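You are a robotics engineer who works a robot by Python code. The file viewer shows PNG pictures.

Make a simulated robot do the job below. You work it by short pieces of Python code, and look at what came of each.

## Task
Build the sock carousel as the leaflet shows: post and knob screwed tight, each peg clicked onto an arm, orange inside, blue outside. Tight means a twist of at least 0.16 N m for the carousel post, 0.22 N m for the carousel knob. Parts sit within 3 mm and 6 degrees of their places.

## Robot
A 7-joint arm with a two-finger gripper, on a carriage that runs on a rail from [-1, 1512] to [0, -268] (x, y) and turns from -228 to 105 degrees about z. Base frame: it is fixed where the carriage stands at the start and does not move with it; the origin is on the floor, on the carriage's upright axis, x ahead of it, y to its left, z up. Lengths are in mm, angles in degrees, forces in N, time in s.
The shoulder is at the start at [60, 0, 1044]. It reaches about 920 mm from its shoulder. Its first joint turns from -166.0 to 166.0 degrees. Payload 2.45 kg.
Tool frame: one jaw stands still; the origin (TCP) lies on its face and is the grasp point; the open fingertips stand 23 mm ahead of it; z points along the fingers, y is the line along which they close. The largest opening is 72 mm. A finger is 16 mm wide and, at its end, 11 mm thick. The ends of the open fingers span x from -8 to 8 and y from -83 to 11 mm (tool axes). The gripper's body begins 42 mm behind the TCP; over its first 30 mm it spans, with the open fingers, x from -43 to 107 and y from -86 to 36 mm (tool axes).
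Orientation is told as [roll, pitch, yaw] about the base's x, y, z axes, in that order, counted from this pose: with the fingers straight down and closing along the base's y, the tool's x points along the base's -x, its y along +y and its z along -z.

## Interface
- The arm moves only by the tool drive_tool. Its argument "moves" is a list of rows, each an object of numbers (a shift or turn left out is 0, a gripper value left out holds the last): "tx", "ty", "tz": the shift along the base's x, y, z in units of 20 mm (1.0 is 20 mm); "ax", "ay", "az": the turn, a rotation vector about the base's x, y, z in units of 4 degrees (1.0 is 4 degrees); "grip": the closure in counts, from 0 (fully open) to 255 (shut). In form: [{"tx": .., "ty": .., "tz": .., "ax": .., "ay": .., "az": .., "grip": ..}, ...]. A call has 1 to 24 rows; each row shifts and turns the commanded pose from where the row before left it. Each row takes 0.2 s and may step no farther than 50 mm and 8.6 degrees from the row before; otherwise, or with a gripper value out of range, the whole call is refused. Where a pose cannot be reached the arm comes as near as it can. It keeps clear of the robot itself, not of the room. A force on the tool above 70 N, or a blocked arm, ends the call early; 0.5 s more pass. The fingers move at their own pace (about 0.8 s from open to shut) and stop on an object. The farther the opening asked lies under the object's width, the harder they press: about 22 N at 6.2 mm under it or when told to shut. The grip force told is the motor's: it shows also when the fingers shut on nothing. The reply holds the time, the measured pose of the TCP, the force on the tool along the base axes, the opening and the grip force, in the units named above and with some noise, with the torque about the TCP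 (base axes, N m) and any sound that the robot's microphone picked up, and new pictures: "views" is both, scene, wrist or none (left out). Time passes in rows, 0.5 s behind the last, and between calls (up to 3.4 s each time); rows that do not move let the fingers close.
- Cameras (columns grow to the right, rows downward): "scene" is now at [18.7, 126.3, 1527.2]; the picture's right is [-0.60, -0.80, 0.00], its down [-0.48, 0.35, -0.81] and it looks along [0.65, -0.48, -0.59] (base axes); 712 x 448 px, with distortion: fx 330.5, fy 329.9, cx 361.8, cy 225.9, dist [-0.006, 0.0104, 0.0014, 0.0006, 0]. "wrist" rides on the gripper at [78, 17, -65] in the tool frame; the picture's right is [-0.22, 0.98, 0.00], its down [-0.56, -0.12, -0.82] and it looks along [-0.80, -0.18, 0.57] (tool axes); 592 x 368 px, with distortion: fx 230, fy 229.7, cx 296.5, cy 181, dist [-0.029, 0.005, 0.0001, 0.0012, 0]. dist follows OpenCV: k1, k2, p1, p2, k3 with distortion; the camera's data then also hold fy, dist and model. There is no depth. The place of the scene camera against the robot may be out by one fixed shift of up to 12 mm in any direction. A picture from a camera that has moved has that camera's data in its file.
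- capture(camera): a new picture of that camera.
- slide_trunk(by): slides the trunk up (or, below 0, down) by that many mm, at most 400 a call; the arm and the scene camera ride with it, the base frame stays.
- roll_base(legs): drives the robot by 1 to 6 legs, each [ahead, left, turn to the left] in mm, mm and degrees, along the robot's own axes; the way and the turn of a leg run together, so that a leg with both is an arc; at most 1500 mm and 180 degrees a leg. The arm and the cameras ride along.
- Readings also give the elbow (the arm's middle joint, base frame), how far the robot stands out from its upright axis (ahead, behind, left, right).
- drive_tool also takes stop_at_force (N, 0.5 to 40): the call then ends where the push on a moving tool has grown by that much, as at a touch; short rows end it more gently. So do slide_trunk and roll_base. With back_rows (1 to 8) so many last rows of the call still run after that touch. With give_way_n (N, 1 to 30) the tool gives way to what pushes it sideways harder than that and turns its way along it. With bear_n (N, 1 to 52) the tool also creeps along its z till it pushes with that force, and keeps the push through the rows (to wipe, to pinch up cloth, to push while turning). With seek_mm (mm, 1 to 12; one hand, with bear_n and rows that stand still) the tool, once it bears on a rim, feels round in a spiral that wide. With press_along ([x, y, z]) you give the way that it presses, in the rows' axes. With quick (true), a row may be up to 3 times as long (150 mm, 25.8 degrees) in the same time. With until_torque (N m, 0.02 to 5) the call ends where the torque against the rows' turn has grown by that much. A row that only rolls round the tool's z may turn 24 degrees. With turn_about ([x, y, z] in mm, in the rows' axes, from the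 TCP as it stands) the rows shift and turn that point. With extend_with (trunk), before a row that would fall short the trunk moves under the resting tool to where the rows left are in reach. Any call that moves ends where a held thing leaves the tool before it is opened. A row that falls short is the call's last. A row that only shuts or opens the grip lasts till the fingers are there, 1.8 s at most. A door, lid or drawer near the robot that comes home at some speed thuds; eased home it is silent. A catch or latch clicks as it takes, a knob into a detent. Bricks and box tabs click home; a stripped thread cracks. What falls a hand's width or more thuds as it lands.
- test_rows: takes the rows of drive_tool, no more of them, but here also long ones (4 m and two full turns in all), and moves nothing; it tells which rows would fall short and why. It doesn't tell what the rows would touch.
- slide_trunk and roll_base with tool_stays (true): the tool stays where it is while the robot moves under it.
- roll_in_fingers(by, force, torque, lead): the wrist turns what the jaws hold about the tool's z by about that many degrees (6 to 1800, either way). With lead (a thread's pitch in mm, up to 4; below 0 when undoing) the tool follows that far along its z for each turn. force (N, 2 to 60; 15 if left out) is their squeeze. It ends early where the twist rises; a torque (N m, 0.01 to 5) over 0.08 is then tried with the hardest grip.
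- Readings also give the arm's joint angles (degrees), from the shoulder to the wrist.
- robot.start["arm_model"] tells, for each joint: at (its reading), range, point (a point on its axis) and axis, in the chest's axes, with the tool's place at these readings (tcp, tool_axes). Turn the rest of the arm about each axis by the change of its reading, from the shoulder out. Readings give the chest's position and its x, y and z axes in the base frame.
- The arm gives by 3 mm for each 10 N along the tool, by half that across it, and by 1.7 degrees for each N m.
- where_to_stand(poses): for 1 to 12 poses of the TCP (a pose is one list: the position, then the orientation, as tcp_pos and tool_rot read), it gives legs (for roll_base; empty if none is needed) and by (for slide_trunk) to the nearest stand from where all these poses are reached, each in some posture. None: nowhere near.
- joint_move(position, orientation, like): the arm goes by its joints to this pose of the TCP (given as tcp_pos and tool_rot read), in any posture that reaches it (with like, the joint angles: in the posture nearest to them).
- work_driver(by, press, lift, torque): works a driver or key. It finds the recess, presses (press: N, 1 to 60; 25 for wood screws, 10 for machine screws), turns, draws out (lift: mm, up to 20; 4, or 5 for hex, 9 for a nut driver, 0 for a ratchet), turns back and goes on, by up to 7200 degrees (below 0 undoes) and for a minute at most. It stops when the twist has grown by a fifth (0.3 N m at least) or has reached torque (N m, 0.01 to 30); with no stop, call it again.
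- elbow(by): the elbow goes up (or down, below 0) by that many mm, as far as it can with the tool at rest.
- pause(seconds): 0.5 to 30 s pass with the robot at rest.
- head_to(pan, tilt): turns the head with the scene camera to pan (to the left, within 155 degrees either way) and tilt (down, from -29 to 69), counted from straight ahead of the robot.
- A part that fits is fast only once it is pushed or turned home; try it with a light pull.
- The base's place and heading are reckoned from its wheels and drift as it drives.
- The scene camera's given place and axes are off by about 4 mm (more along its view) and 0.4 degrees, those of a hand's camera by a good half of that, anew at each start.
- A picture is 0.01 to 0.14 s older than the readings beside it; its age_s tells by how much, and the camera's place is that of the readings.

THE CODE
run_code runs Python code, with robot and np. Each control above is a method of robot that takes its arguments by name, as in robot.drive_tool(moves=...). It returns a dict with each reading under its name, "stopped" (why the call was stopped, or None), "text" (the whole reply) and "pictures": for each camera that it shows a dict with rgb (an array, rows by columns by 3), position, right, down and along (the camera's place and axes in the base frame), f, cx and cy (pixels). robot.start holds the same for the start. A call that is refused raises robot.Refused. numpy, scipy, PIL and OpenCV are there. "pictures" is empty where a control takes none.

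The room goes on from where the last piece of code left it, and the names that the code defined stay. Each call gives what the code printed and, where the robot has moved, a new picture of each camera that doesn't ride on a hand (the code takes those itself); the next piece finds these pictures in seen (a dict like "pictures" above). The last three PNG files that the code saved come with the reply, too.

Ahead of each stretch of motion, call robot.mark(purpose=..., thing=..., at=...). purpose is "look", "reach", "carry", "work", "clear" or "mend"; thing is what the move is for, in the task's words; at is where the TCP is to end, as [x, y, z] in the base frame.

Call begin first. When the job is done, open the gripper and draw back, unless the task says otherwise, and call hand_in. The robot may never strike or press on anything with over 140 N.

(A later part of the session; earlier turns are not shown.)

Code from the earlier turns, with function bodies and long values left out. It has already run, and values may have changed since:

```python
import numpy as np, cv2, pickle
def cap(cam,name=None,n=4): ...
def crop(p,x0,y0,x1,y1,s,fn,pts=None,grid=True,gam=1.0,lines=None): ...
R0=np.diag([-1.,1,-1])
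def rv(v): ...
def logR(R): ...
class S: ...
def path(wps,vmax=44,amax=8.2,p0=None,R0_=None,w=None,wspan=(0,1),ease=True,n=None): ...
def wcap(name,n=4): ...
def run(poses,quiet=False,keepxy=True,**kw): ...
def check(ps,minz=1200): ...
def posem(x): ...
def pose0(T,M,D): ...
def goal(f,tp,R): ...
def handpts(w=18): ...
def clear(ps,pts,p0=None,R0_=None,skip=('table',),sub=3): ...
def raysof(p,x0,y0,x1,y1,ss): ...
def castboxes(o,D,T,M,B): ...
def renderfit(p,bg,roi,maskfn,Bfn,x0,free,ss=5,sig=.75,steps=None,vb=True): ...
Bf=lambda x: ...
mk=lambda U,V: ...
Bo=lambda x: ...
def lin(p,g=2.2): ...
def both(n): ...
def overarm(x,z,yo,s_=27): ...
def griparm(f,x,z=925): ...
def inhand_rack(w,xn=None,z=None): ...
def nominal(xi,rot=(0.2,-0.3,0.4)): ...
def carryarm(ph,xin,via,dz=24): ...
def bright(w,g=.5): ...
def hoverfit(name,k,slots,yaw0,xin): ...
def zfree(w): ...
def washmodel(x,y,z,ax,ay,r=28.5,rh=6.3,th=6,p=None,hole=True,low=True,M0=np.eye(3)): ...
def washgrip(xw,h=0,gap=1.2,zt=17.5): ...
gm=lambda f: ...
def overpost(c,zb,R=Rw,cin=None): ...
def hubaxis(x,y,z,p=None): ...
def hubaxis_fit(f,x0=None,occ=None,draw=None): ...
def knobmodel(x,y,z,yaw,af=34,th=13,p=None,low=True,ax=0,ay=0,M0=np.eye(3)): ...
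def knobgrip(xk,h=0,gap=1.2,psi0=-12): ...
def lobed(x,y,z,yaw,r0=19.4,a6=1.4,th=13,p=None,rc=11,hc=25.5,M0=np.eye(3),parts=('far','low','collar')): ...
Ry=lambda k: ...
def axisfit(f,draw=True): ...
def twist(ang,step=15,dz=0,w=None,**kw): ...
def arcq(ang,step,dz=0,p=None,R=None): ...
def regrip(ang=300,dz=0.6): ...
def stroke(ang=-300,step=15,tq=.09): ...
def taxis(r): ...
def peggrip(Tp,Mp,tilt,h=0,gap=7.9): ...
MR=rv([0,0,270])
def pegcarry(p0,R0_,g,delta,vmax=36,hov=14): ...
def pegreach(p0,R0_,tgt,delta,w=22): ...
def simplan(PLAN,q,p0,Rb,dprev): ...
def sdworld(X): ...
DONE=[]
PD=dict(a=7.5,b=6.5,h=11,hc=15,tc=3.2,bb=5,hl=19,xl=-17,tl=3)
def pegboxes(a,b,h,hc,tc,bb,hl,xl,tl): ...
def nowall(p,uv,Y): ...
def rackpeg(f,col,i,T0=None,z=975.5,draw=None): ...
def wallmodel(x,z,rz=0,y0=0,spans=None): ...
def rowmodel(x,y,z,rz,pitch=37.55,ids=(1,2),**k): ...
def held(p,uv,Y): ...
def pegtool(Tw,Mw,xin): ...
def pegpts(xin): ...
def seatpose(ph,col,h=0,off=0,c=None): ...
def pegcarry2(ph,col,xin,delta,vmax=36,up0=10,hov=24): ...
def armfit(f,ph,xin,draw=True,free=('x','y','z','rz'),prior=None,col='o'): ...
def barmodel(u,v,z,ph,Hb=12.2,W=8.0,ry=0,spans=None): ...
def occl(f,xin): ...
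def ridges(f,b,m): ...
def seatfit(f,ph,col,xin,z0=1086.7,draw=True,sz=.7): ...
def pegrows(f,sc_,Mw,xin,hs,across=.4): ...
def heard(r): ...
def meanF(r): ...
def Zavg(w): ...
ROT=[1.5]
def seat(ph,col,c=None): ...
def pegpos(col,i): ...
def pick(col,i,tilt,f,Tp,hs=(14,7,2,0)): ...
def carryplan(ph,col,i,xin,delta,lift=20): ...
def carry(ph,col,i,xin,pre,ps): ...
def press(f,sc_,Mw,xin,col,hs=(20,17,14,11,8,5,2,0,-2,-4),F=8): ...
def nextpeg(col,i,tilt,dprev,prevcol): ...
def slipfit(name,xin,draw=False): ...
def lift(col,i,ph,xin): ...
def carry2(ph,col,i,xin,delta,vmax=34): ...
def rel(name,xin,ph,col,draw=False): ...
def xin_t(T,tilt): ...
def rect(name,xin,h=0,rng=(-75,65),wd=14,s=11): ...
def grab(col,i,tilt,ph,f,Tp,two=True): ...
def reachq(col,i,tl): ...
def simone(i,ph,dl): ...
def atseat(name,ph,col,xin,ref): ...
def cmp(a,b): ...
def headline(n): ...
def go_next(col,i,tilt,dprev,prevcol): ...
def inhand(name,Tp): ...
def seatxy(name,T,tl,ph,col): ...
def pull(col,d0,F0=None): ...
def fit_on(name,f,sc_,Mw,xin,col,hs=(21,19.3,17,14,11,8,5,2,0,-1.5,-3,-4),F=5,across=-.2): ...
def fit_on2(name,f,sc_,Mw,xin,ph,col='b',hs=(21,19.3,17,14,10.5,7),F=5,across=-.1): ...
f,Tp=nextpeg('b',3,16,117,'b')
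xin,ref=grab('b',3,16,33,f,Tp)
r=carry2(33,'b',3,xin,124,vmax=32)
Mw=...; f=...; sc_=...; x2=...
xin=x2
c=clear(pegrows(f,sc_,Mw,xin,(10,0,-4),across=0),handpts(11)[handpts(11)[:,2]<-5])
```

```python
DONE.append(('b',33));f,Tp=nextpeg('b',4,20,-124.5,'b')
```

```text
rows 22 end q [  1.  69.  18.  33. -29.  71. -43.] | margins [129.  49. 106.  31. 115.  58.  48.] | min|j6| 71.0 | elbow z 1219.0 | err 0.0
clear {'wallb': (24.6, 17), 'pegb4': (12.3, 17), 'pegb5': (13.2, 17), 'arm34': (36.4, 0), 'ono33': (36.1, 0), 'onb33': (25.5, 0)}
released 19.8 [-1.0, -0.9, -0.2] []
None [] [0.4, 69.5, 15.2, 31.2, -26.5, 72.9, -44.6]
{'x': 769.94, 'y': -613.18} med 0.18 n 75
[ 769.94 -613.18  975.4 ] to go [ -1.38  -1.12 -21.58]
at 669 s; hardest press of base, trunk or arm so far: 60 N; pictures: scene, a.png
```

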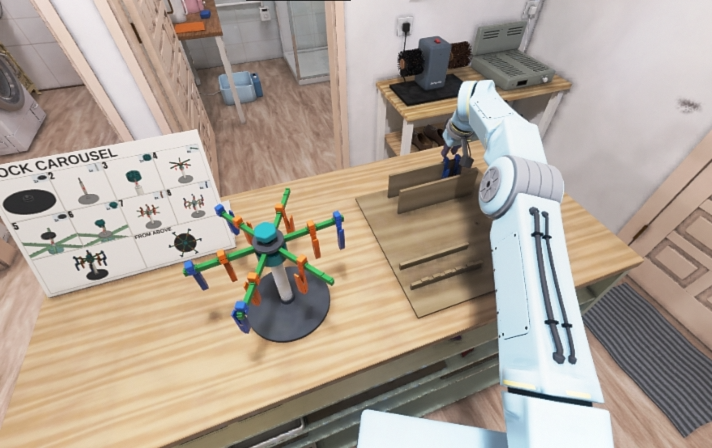

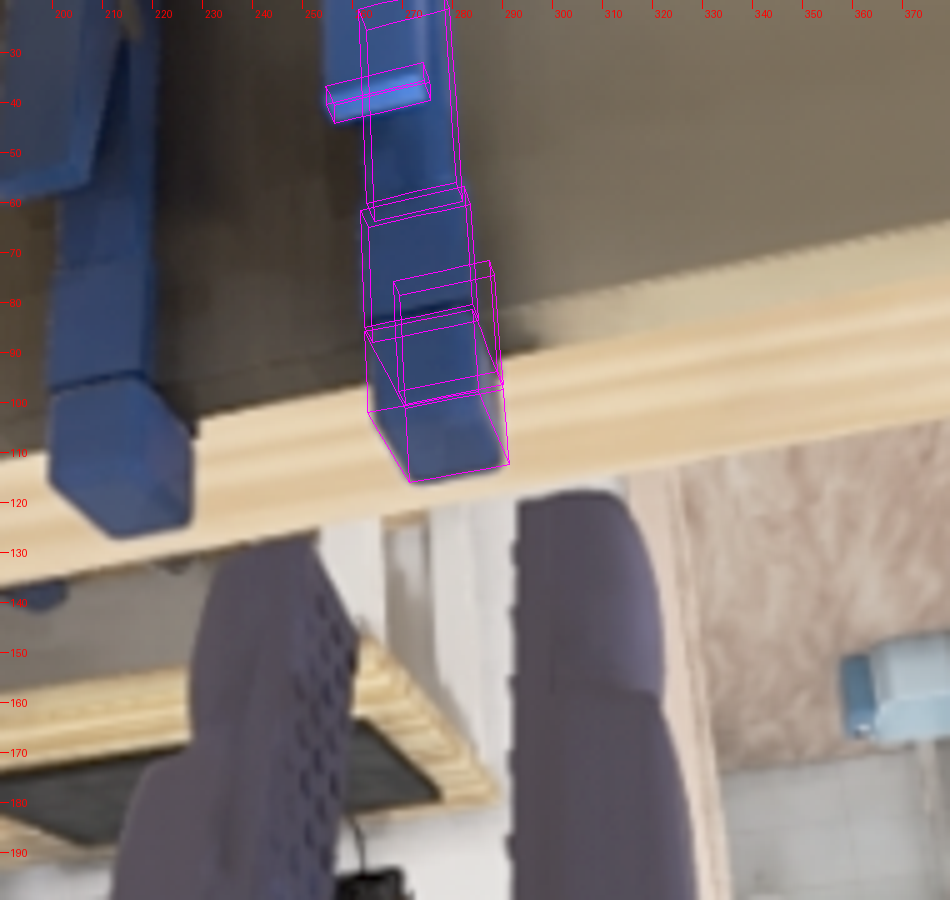

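```python
hp=handpts(20);c=clear([goal(f,*peggrip(Tp,MR,20,h=h,gap=6.9)) for h in (10,0)],hp[hp[:,2]<-5])
if c>6: xin,ref=grab('b',4,20,213,f,Tp);print(headline('pb4g'),headline('pb4l'))
```

```text
clear {'wallb': (34.7, 1), 'pegb4': (22.1, 1), 'pegb5': (22.6, 1)}
None [-0.7, 1.3, -0.3]
{'x': 769.14, 'y': -613.44} med 0.2 n 56
to go [-0.4   0.02 -4.85] zerr -0.5149691546508848
None [0.5, 0.0, 0.2] []
closed 10.7 [0.9, -0.3, -0.1] []
{'x': 770.15, 'y': -612.39} med 0.15 n 50
in hand [-0.57 -5.36 28.15]
ref [ 0.67 -4.98 26.64]
lift None [-0.1, 0.3, 0.5] 10.7 []
slip [-1.16 -0.29  1.3 ]
expected [ 0.15 -5.3  27.81]
118.8 118.8
at 673 s; hardest press of base, trunk or arm so far: 60 N; pictures: scene, a.png
```

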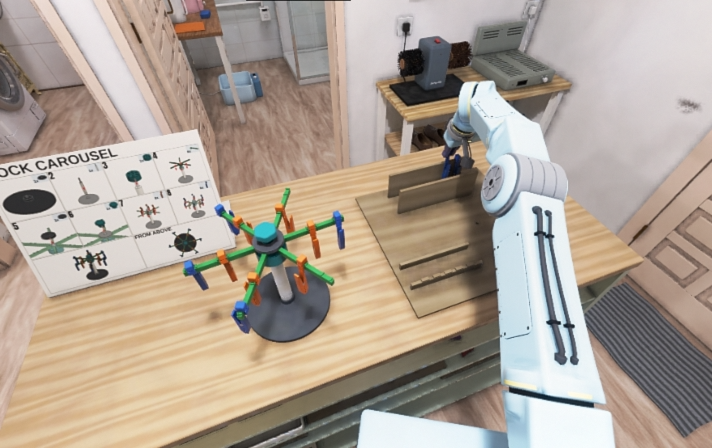

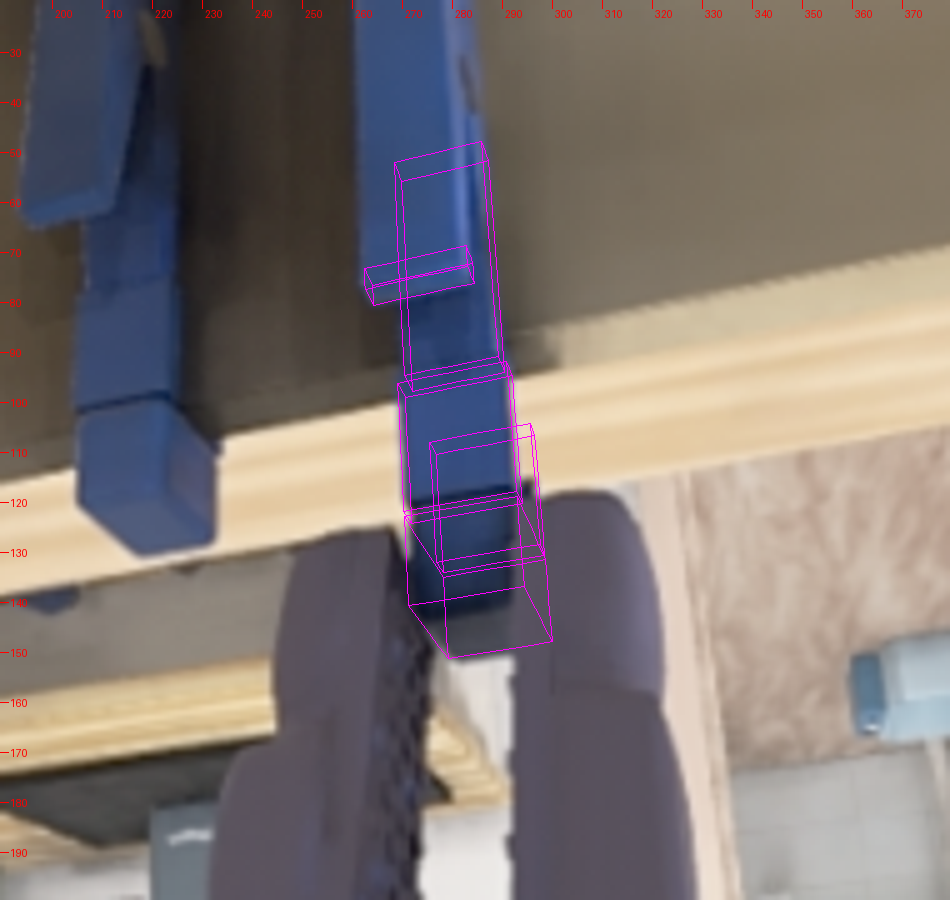

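```python
xin=pose0(np.array([-.45,-5.3,28.0]),posem(xin)[1],PD);ROT[0]=1.5
hp=handpts(11);hp=hp[hp[:,2]<-5];g=pegtool(*seatpose(213,'b',-4,0),xin);c=clear([g],hp,g[0]+[0,0,20],g[1])
if c>8:
    r=carry2(213,'b',4,xin,-55.5,vmax=32)
    if r: f,sc_,Mw,x2=atseat('sb4',213,'b',xin,ref);print(headline('pb4l'),headline('sb4'))
```

```text
clear {'arm152': (32.2, 0), 'arm215': (29.7, 0), 'ono213': (33.0, 0), 'onb153': (21.4, 0)}
rows 26 end q [-47.  11.  14. 119. -45.  62.  89.] | margins [117.  51. 132.  28. 119.  86.  83.] | min|j6| 62.0 | elbow z 1229.0 | err 0.0
clear {'wallb': (28.6, 0), 'pegb5': (20.6, 0), 'arm215': (26.6, 25), 'ono213': (31.4, 25)}
clear {'wallo': (21.9, 2), 'wallb': (4.7, 0), 'pegb5': (28.9, 0), 'arm215': (4.9, 24), 'ono213': (40.0, 24)}
None 10.7 [0.0, 0.7, 0.3] [] [-45.1, 11.3, 15.7, 118.6, -45.8, 62.6, 88.2]
in hand [-0.45 -5.3  28.  ] -> [-0.4  -5.28 27.98] slip [-1.65 -0.55  2.28]
track err [-0.05 -1.06  1.03] [ 0.42 -0.54  1.2 ] [ 0.66 -1.18  0.03]
{'u': -1.17, 'v': -0.26, 'z': 1086.06, 'ph': 215.45, 'Hb': 11.6} Hb fit 11.78 ridges [-0.03  0.03]
  peg in seat frame (across, inward, up) [-4.22 -1.32 24.68] [-0.3  0.1 -0.7]
118.8 119.0
at 679 s; hardest press of base, trunk or arm so far: 60 N; pictures: scene, a.png
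```

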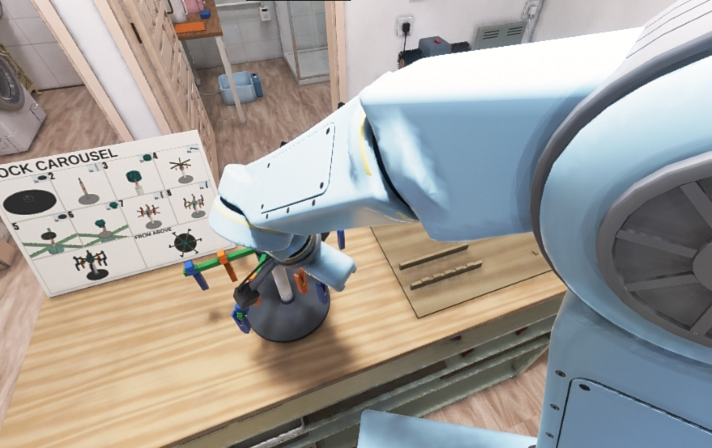

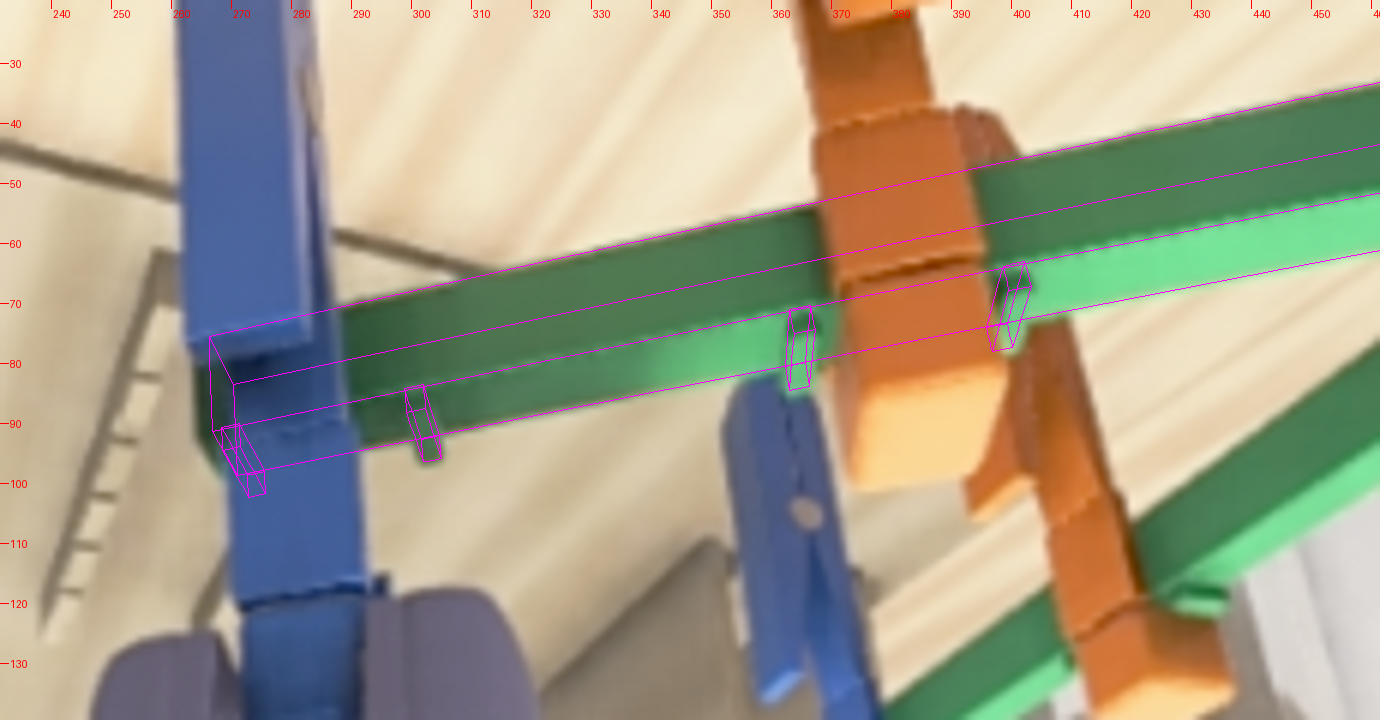

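```python
xin=x2;ok=fit_on2('sb4',f,sc_,Mw,xin,214);print(ok)
```

```text
None [0.2, -0.5, -0.1] []
sb4m in hand [-0.39 -5.38 27.98]
{'u': -3.04, 'v': 0.51, 'z': 1086.84, 'ph': 215.41, 'Hb': 11.6} Hb fit 11.84 ridges [0.]
  peg in seat frame (across, inward, up) [-0.96 -0.39  6.21] [ 0.4 -0.1  0. ]
along error -0.29 up 6.21
stopped in row 5: the force on the tool changed by as much as was asked; the commanded pose now lies on the row's line, as far along as the tool got [-1.3, -2.0, 0.5] ['snap'] [ 0.36  0.25 -5.73]
sb4b in hand [-0.27 -5.3  27.93]
{'u': -1.6, 'v': 1.52, 'z': 1086.12, 'ph': 214.55, 'Hb': 11.6} Hb fit 11.78 ridges [0.]
  peg in seat frame (across, inward, up) [0.7  0.2  0.77] [ 0.3 -0.1  0.7]
  up 1.85 F [-1.05  0.08 -1.75] [-1.1, 0.5, -1.7] []
True
at 683 s; hardest press of base, trunk or arm so far: 60 N; pictures: scene, a.png
```

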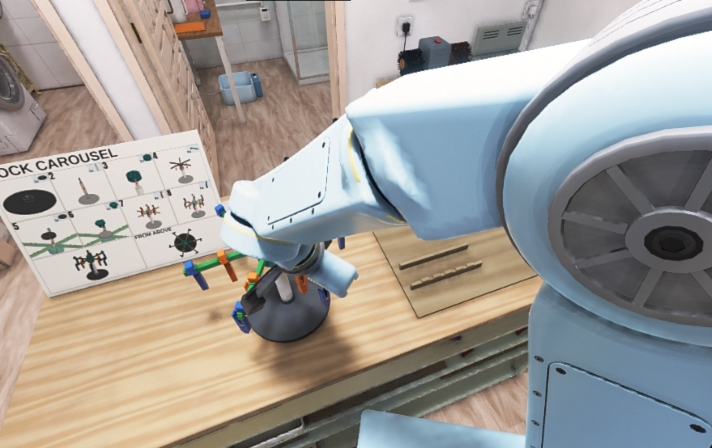

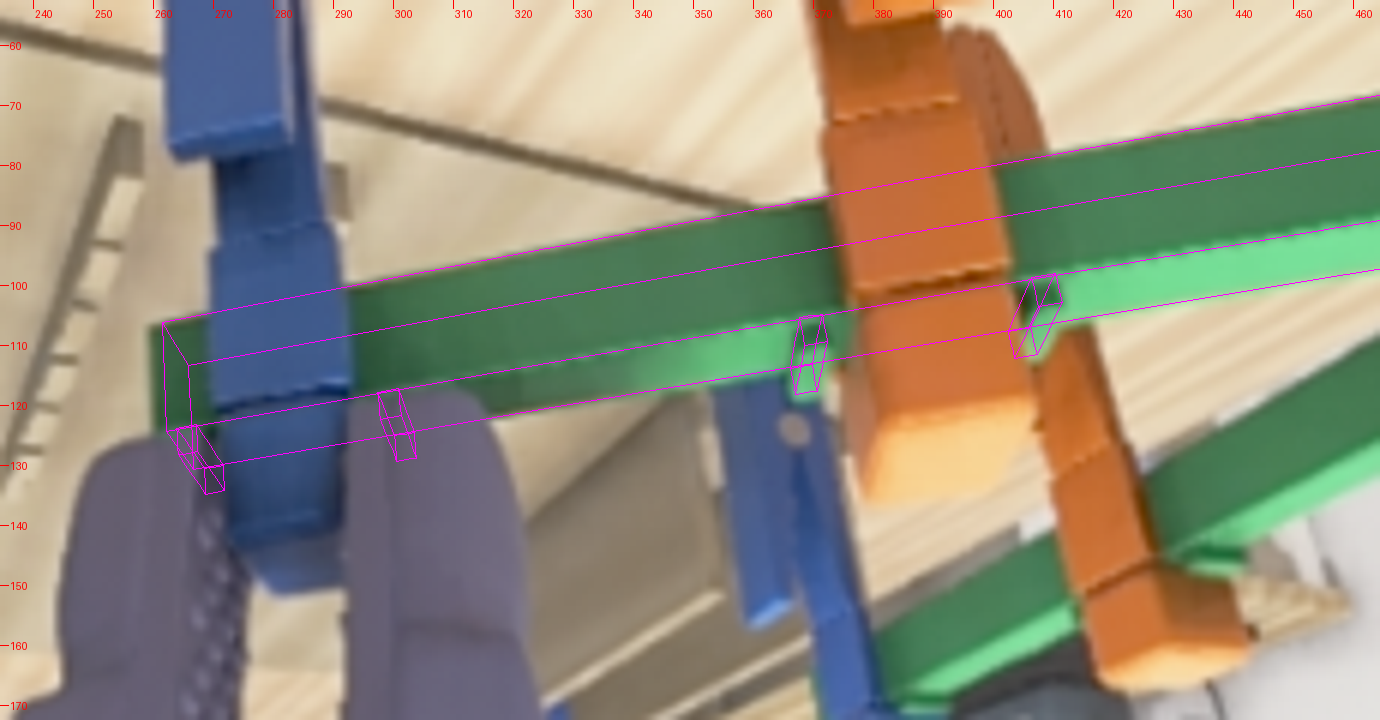

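```python
DONE.append(('b',213));f,Tp=nextpeg('b',5,25,54.6,'b')
if f is not None:
    hp=handpts(20);c=clear([goal(f,*peggrip(Tp,MR,25,h=h,gap=6.9)) for h in (10,0)],hp[hp[:,2]<-5])
    hp=handpts(11);hp=hp[hp[:,2]<-5];g=pegtool(*seatpose(333,'b',-4,0),xin_t((0,-5.3,28.2),25));c=clear([g],hp,g[0]+[0,0,20],g[1])
```

```text
rows 20 end q [  5.  71.  23.  31. -30.  68. -45.] | margins [119.  47. 124.  26. 117.  96.  79.] | min|j6| 49.0 | elbow z 1206.0 | err 0.0
clear {'wallb': (24.2, 15), 'pegb5': (12.0, 15), 'arm215': (36.3, 0), 'ono213': (35.7, 0), 'onb213': (26.2, 0)}
released 20.1 [0.8, 0.7, -0.3] []
None [] [5.0, 71.1, 21.4, 29.6, -28.0, 68.7, -46.1]
{'x': 769.34, 'y': -650.41} med 0.19 n 73
[ 769.34 -650.41  976.01] to go [ -1.59   0.25 -23.14]
clear {'wallo': (38.0, 1), 'wallb': (33.2, 1), 'pegb5': (20.8, 1)}
clear {'arm274': (20.9, 0), 'arm334': (29.2, 0), 'ono333': (33.0, 0), 'onb273': (16.6, 0)}
at 687 s; hardest press of base, trunk or arm so far: 60 N; pictures: scene, a.png
```

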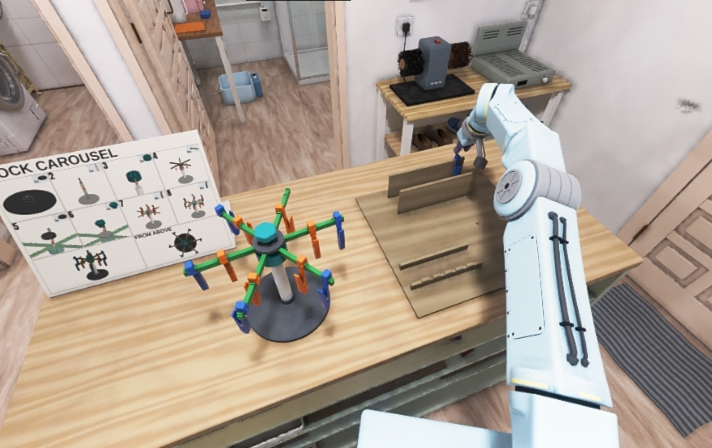

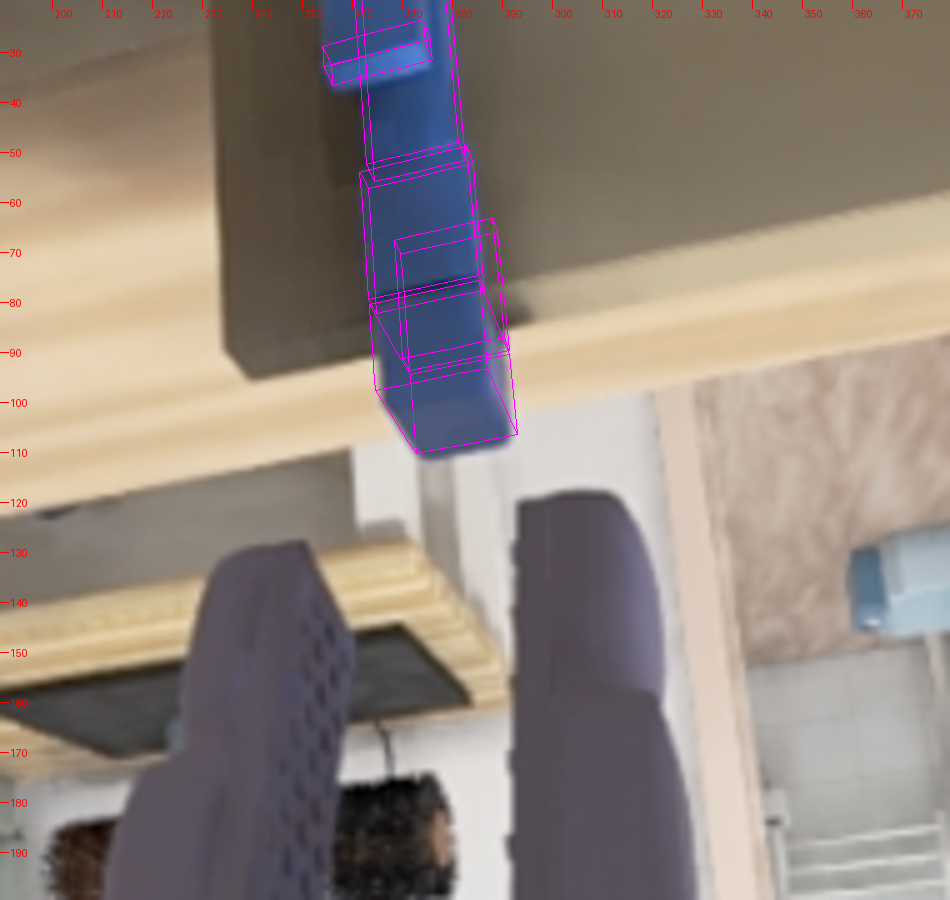

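```python
xin,ref=grab('b',5,25,333,f,Tp);print(headline('pb5g'),headline('pb5l'))
```

```text
None [0.7, -0.7, -0.2]
{'x': 768.99, 'y': -651.27} med 0.21 n 57
to go [-1.06 -0.42 -4.34] zerr 0.5363064330846328
None [0.1, -0.1, 0.0] []
closed 10.9 [0.0, 0.1, 0.6] []
{'x': 769.79, 'y': -648.26} med 0.2 n 44
in hand [-0.52 -5.09 29.25]
ref [ 1.51 -4.17 24.8 ]
lift None [-0.4, 1.0, 0.1] 10.9 []
slip [-2.52 -0.77  2.5 ]
expected [ 0.71 -5.3  28.07]
118.7 118.7
at 691 s; hardest press of base, trunk or arm so far: 60 N; pictures: scene, a.png
```

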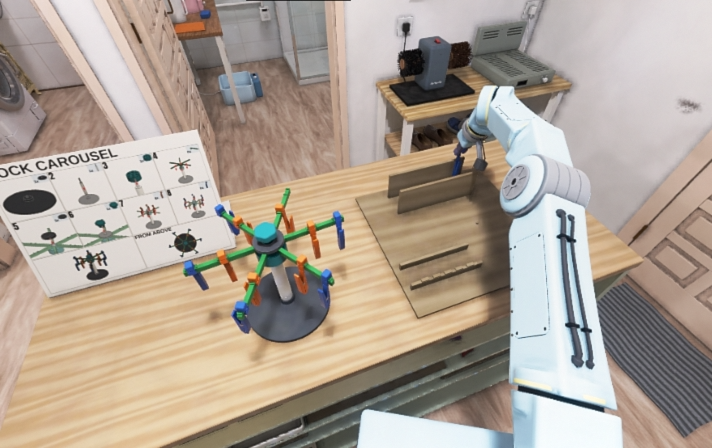

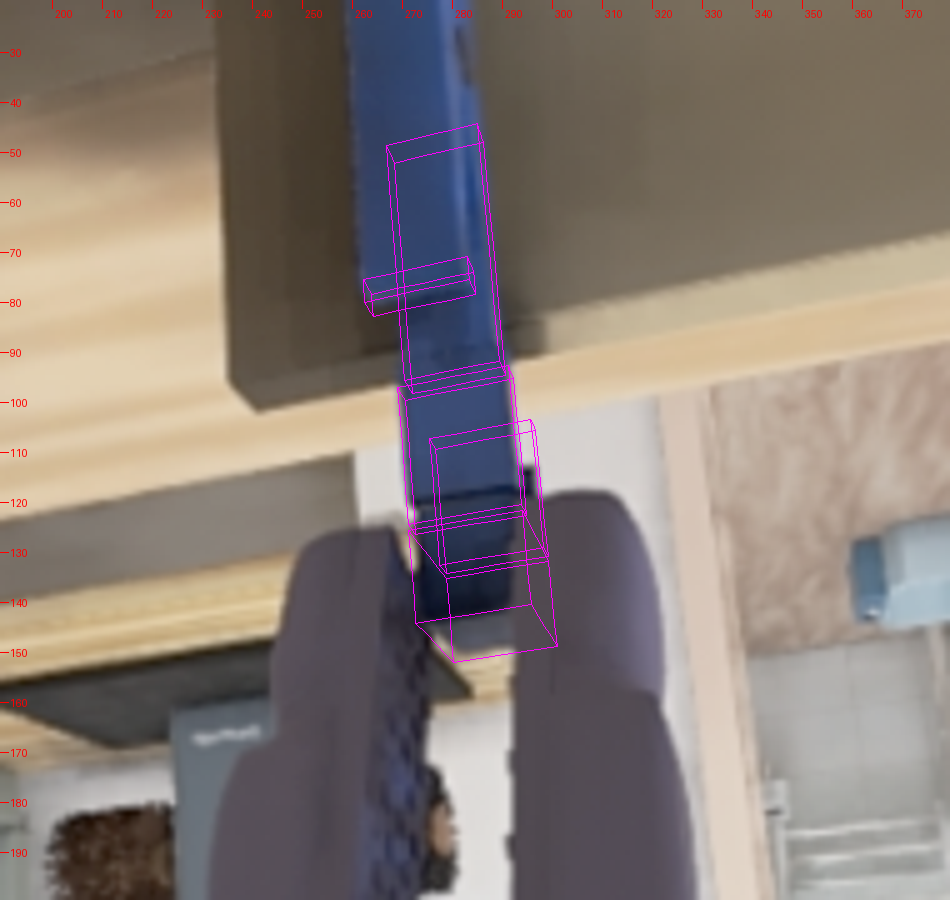

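```python
xin=pose0(np.array([-.15,-5.15,28.8]),posem(xin)[1],PD);ROT[0]=1.0
r=carry2(333,'b',5,xin,64,vmax=32)
if r: f,sc_,Mw,x2=atseat('sb5',333,'b',xin,ref);print(headline('pb5l'),headline('sb5'))
```

```text
rows 23 end q [-10.  39.  42.  83. -23.  57. -62.] | margins [154.  50. 104.  32. 135.  83. 105.] | min|j6| 57.0 | elbow z 1222.0 | err 0.0
clear {'wallb': (27.5, 0), 'arm274': (43.9, 22), 'arm334': (26.5, 22), 'ono333': (31.5, 22), 'onb273': (36.3, 22)}
clear {'wallo': (31.0, 1), 'wallb': (4.6, 0), 'arm334': (4.5, 21), 'ono333': (40.0, 21)}
None 10.9 [0.2, -0.4, -0.3] [] [-9.6, 39.4, 43.7, 83.7, -24.0, 56.7, -60.9]
in hand [-0.15 -5.15 28.8 ] -> [-0.35 -4.93 28.89] slip [-3.25 -0.91  2.79]
track err [-2.19  1.44  0.32] [-1.27  1.59 -0.16] [-0.35  1.21 -0.16]
{'u': 1.69, 'v': -0.35, 'z': 1086.86, 'ph': 335.02, 'Hb': 11.6} Hb fit 11.81 ridges [-0.09  0.09]
  peg in seat frame (across, inward, up) [-4.36  2.78 23.68] [-0.1  0.  -0.9]
118.7 118.6
at 696 s; hardest press of base, trunk or arm so far: 60 N; pictures: scene, a.png
```

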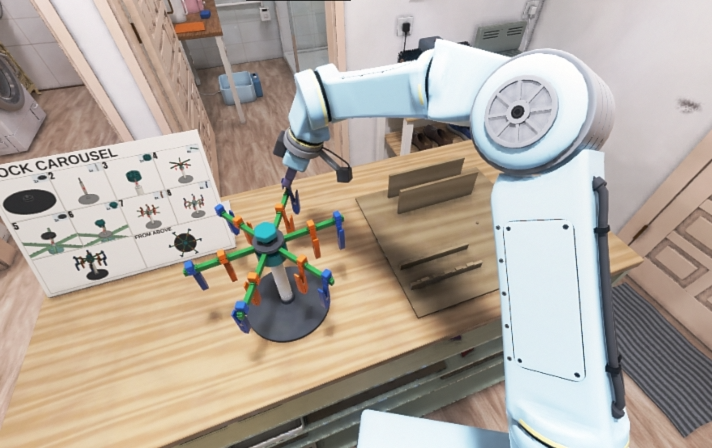

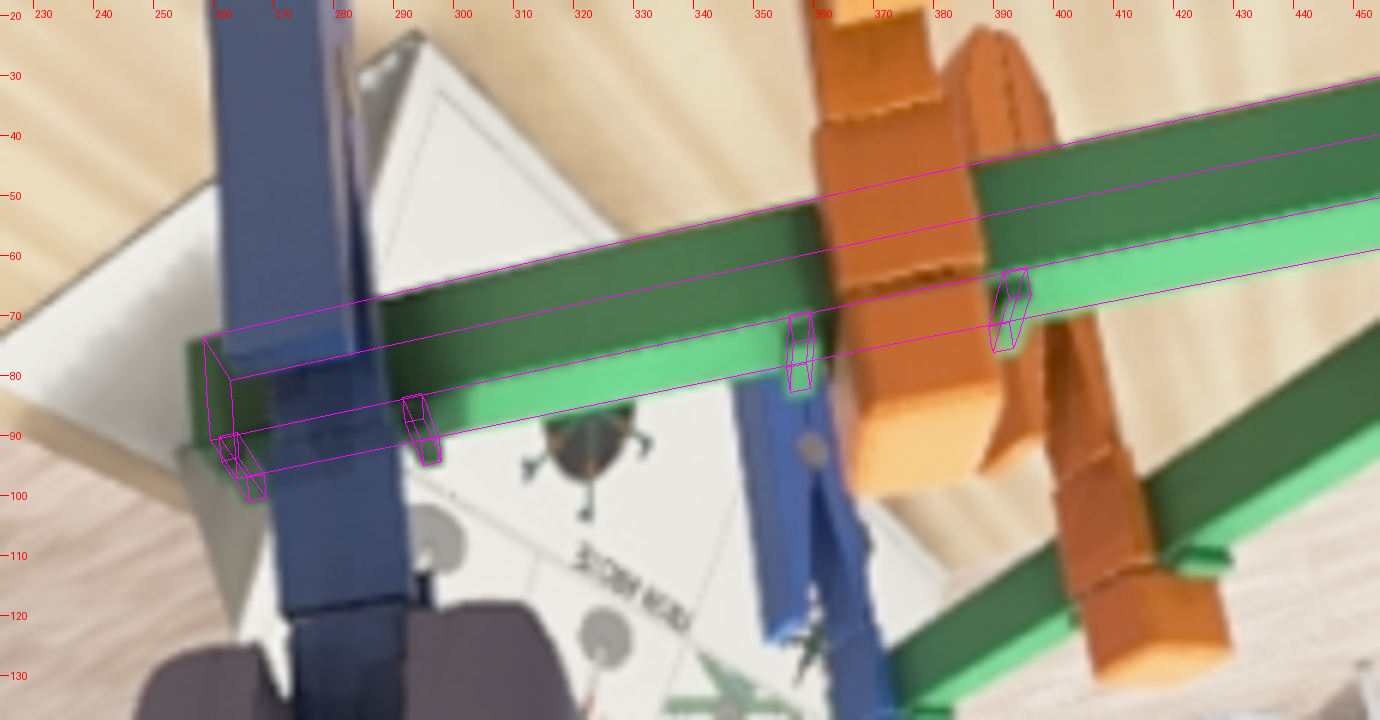

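```python
xin=x2;ok=fit_on2('sb5',f,sc_+Mw@[0,.6,0],Mw,xin,333.5);print(ok)
```

```text
None [-0.4, -0.3, -1.1] []
sb5m in hand [-0.5  -5.06 28.97]
{'u': 1.55, 'v': 0.24, 'z': 1086.37, 'ph': 334.79, 'Hb': 11.6} Hb fit 11.84 ridges [-0.]
  peg in seat frame (across, inward, up) [-1.06 -0.7   7.76] [-0.1  0.   0.3]
along error -0.58 up 7.76
stopped in row 7: the force on the tool changed by as much as was asked; the commanded pose now lies on the row's line, as far along as the tool got [-2.2, 1.4, 1.4] ['snap'] [-0.63  0.3  -7.78]
sb5b in hand [-0.55 -5.09 28.99]
{'u': 1.82, 'v': -0.07, 'z': 1085.92, 'ph': 333.25, 'Hb': 11.6} Hb fit 11.7 ridges [-0.]
  peg in seat frame (across, inward, up) [ 3.31  0.63 -0.51] [ 0.2 -0.1  1.9]
  up 2.3 F [-0.21 -0.3   0.07] [0.1, 0.0, 0.3] ['pop']
False
at 701 s; hardest press of base, trunk or arm so far: 60 N; pictures: scene, a.png
```

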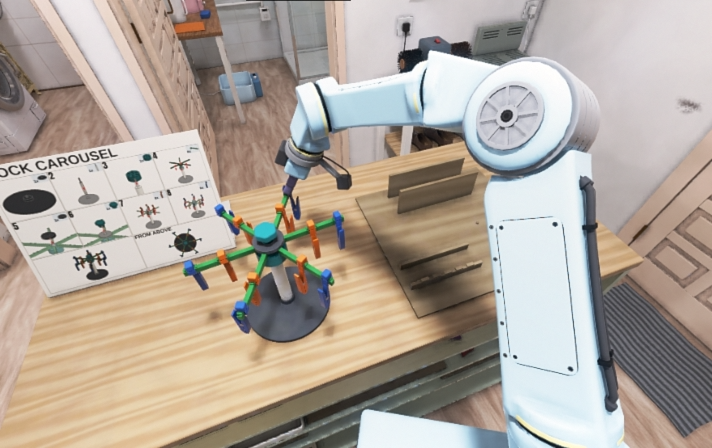

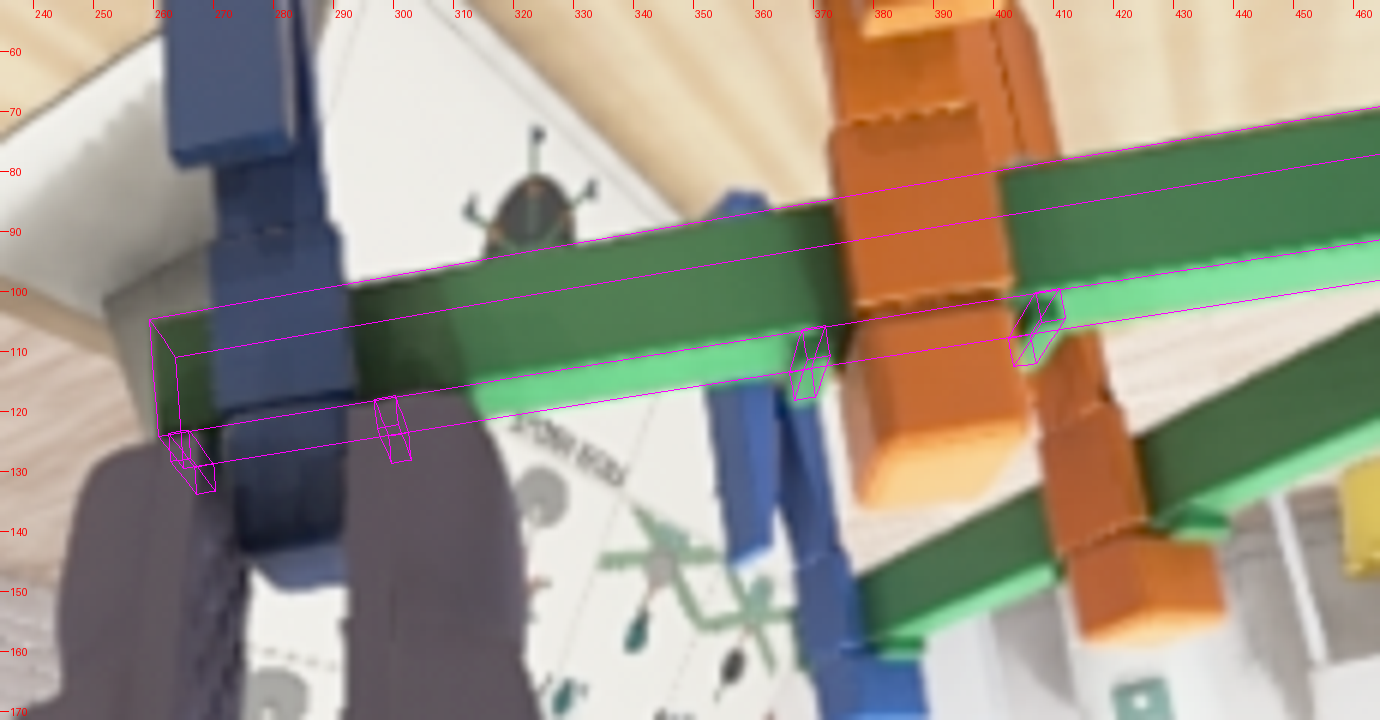

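```python
pg=S.p.copy()
robot.mark(purpose='mend',thing='blue peg',at=[float(v) for v in pg-[0,0,3]])
r=run([(pg+[0,0,h],S.R) for h in (4,8,10,8,5.5)],quiet=True);print(r['stopped'],r['force'],heard(r))
w=wcap('sb5c',8);f_,s_,M_=rel('sb5c',xin,333.5,'b',True);print(headline('sb5'),headline('sb5c'))
e=((f_['t']+f_['R']@posem(xin)[0])-s_)@M_;c=-np.clip(e[1]-.45,-2,2)*.9;print('along error',round(e[1],2),'up',round(e[2],2))
p2=S.p+M_[:,1]*c;pg=S.p.copy();ps=[(p2+[0,0,-h],S.R) for h in (1.2,3,5,7,8.5,10,11.3,12)]
r=run(ps,quiet=True,stop_at_force=5);print(r['stopped'],r['force'],heard(r),S.p-pg)
w=wcap('sb5d',8);o=rel('sb5d',xin,333.5,'b',True)
```

```text
None [-0.1, 0.2, -0.5] []
sb5c in hand [-0.56 -5.13 28.99]
{'u': 1.25, 'v': -0.98, 'z': 1085.46, 'ph': 334.66, 'Hb': 11.6} Hb fit 11.8 ridges [-0.]
  peg in seat frame (across, inward, up) [ 0.19 -0.38  6.07] [-0.1  0.   0.5]
118.6 118.6
along error -0.19 up 6.07
stopped in row 8: the force on the tool changed by as much as was asked; the commanded pose now lies on the row's line, as far along as the tool got [0.8, -0.3, 2.0] ['snap'] [-0.52  0.25 -7.8 ]
sb5d in hand [-0.52 -4.95 28.97]
{'u': 2.72, 'v': -0.61, 'z': 1085.34, 'ph': 333.11, 'Hb': 11.6} Hb fit 11.66 ridges [0.]
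  peg in seat frame (across, inward, up) [ 3.88  0.89 -0.84] [-0.1 -0.   1.9]
at 704 s; hardest press of base, trunk or arm so far: 60 N; pictures: scene, a.png
```

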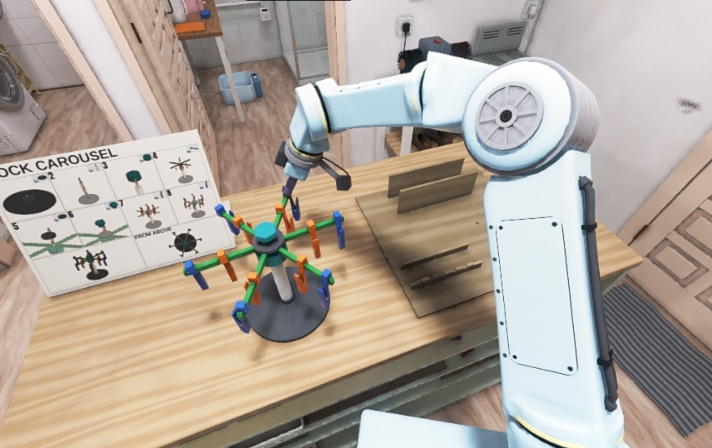

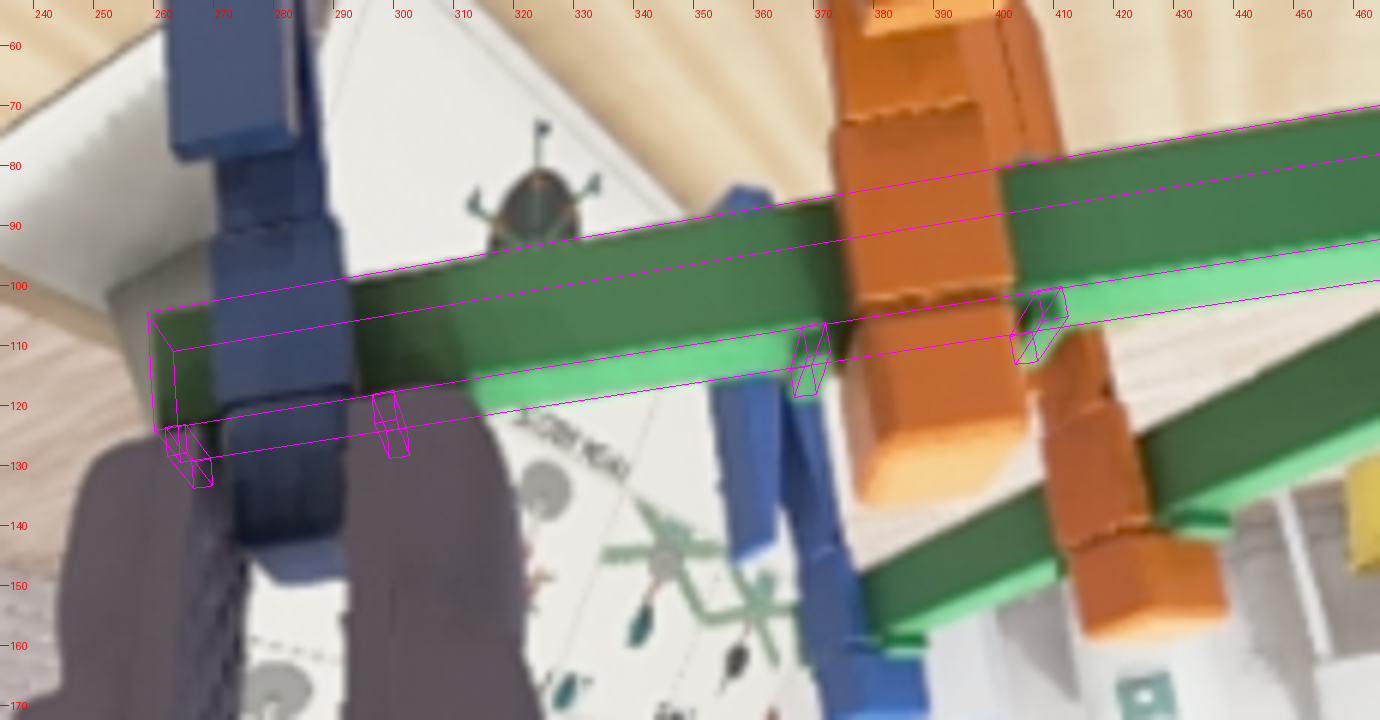

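```python
robot.mark(purpose='work',thing='blue peg',at=[float(v) for v in S.p+[0,0,3]])
tot=0;ok=False
for it in range(7):
    d=1.8 if it==0 else .55;p0=S.p.copy();tot+=d
    r=run([(p0+[0,0,d/2],S.R)]*(it==0)+[(p0+[0,0,d],S.R)]*3,quiet=True);F=(2*meanF(r)[2]+r['force'][2])/3;print('  up',round(tot,2),'F',meanF(r),r['force'],heard(r))
    if heard(r): break
    if F<-.7: ok=True;break
print(ok)
w=wcap('sb5e',8);o=rel('sb5e',xin,333.5,'b',True)
```

```text
up 1.8 F [-0.79  0.53 -0.68] [-1.6, 0.6, -1.3] []
True
sb5e in hand [-0.53 -5.05 28.98]
{'u': 2.8, 'v': -0.5, 'z': 1086.62, 'ph': 333.75, 'Hb': 11.6} Hb fit 11.81 ridges [-0.]
  peg in seat frame (across, inward, up) [1.53 0.39 0.41] [0.2 0.1 1.4]
at 705 s; hardest press of base, trunk or arm so far: 60 N; pictures: scene, a.png
```

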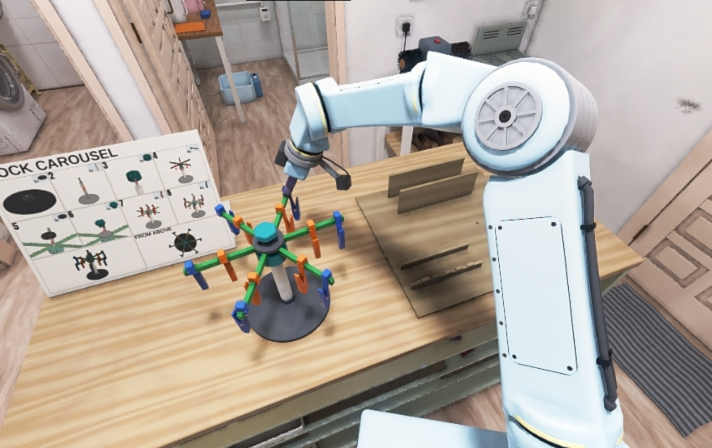

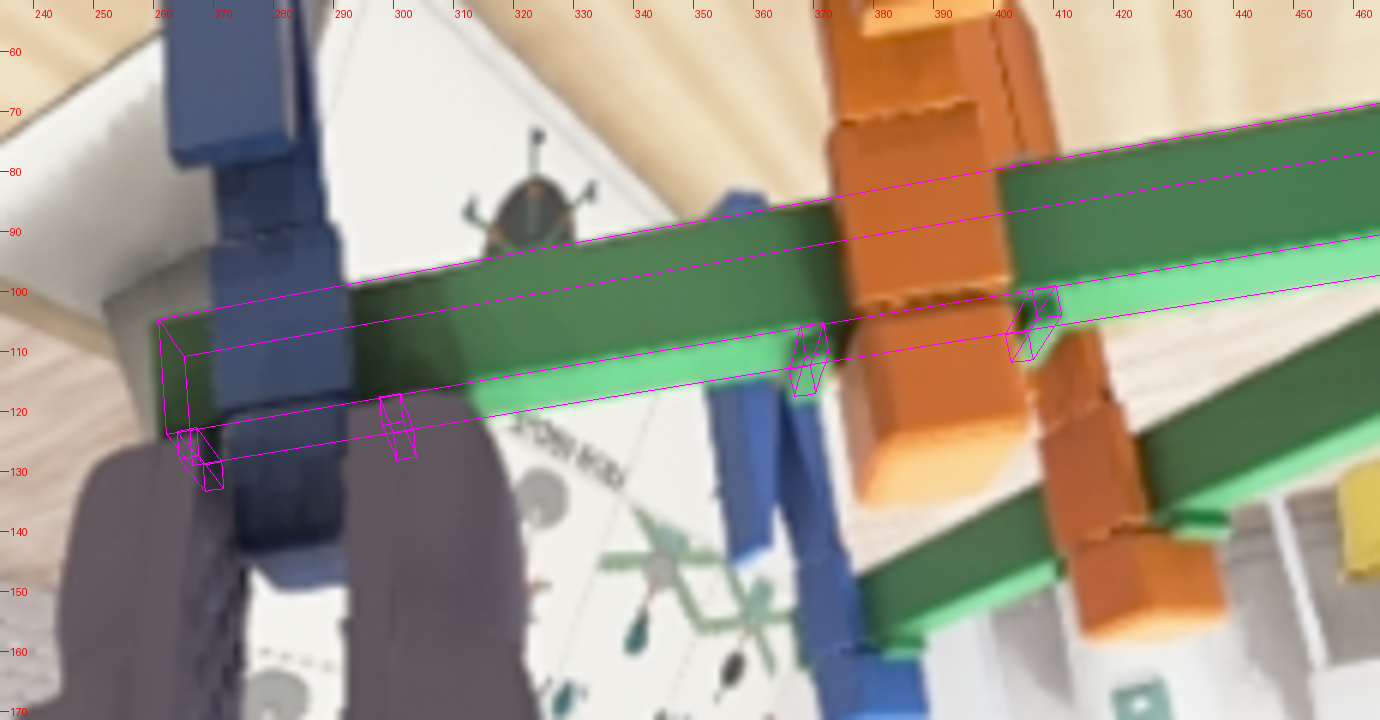

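```python
DONE.append(('b',333))
pe=S.p+[0,0,-.8];p1=pe+S.R[:,1]*2+[0,0,4];Rf=rv([0,0,66])@rv([0,-8,0])@R0;pf=np.array([590.,-290,1235])
ps=[(pe,S.R),(pe,S.R,20),(p1,S.R)]+path([(p1+[0,0,38],S.R),(np.r_[p1[:2]*.7+pf[:2]*.3,1215],rv(logR(Rf@S.R.T)*.45)@S.R),(pf,Rf)],p0=p1,R0_=S.R,vmax=36)
n=len(ps);ps=[q if i<5 else (q[0],q[1],20+52*min(1,(i-4)/(n-6))) for i,q in enumerate(ps)]
assert check(ps,1150) and clear(ps[5:],handpts(72),*ps[4][:2])>10 and clear(ps[4:6],handpts(20),*ps[3][:2])>8
robot.mark(purpose='clear',thing='blue peg',at=[float(v) for v in pf])
r=run(ps[:2],quiet=True);print('released',r['grip_width'],r['force'],heard(r))
if not heard(r):
    r=run(ps[2:],quiet=True);print(r['stopped'],heard(r),r['grip_width'],r['tcp_pos'])
    w=wcap('fin',8);crop(w,60,60,440,340,4,'a.png',gam=.8);s=cap('scene','sfin',8);crop(s,170,170,370,350,7,'b.png',gam=.8)
```

```text
rows 10 end q [ -2.  29.  39.  80. -37.  87. -81.] | margins [153.  76. 103.  63. 127.  77.  91.] | min|j6| 54.0 | elbow z 1390.0 | err 0.0
clear {}
clear {'arm334': (34.9, 0), 'ono333': (35.8, 0), 'onb333': (23.9, 0)}
released 20.2 [-2.1, 0.9, -0.2] []
None ['pop'] 71.5 [589.9, -289.7, 1235.5]
at 708 s; hardest press of base, trunk or arm so far: 60 N; pictures: scene, a.png, b.png
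```

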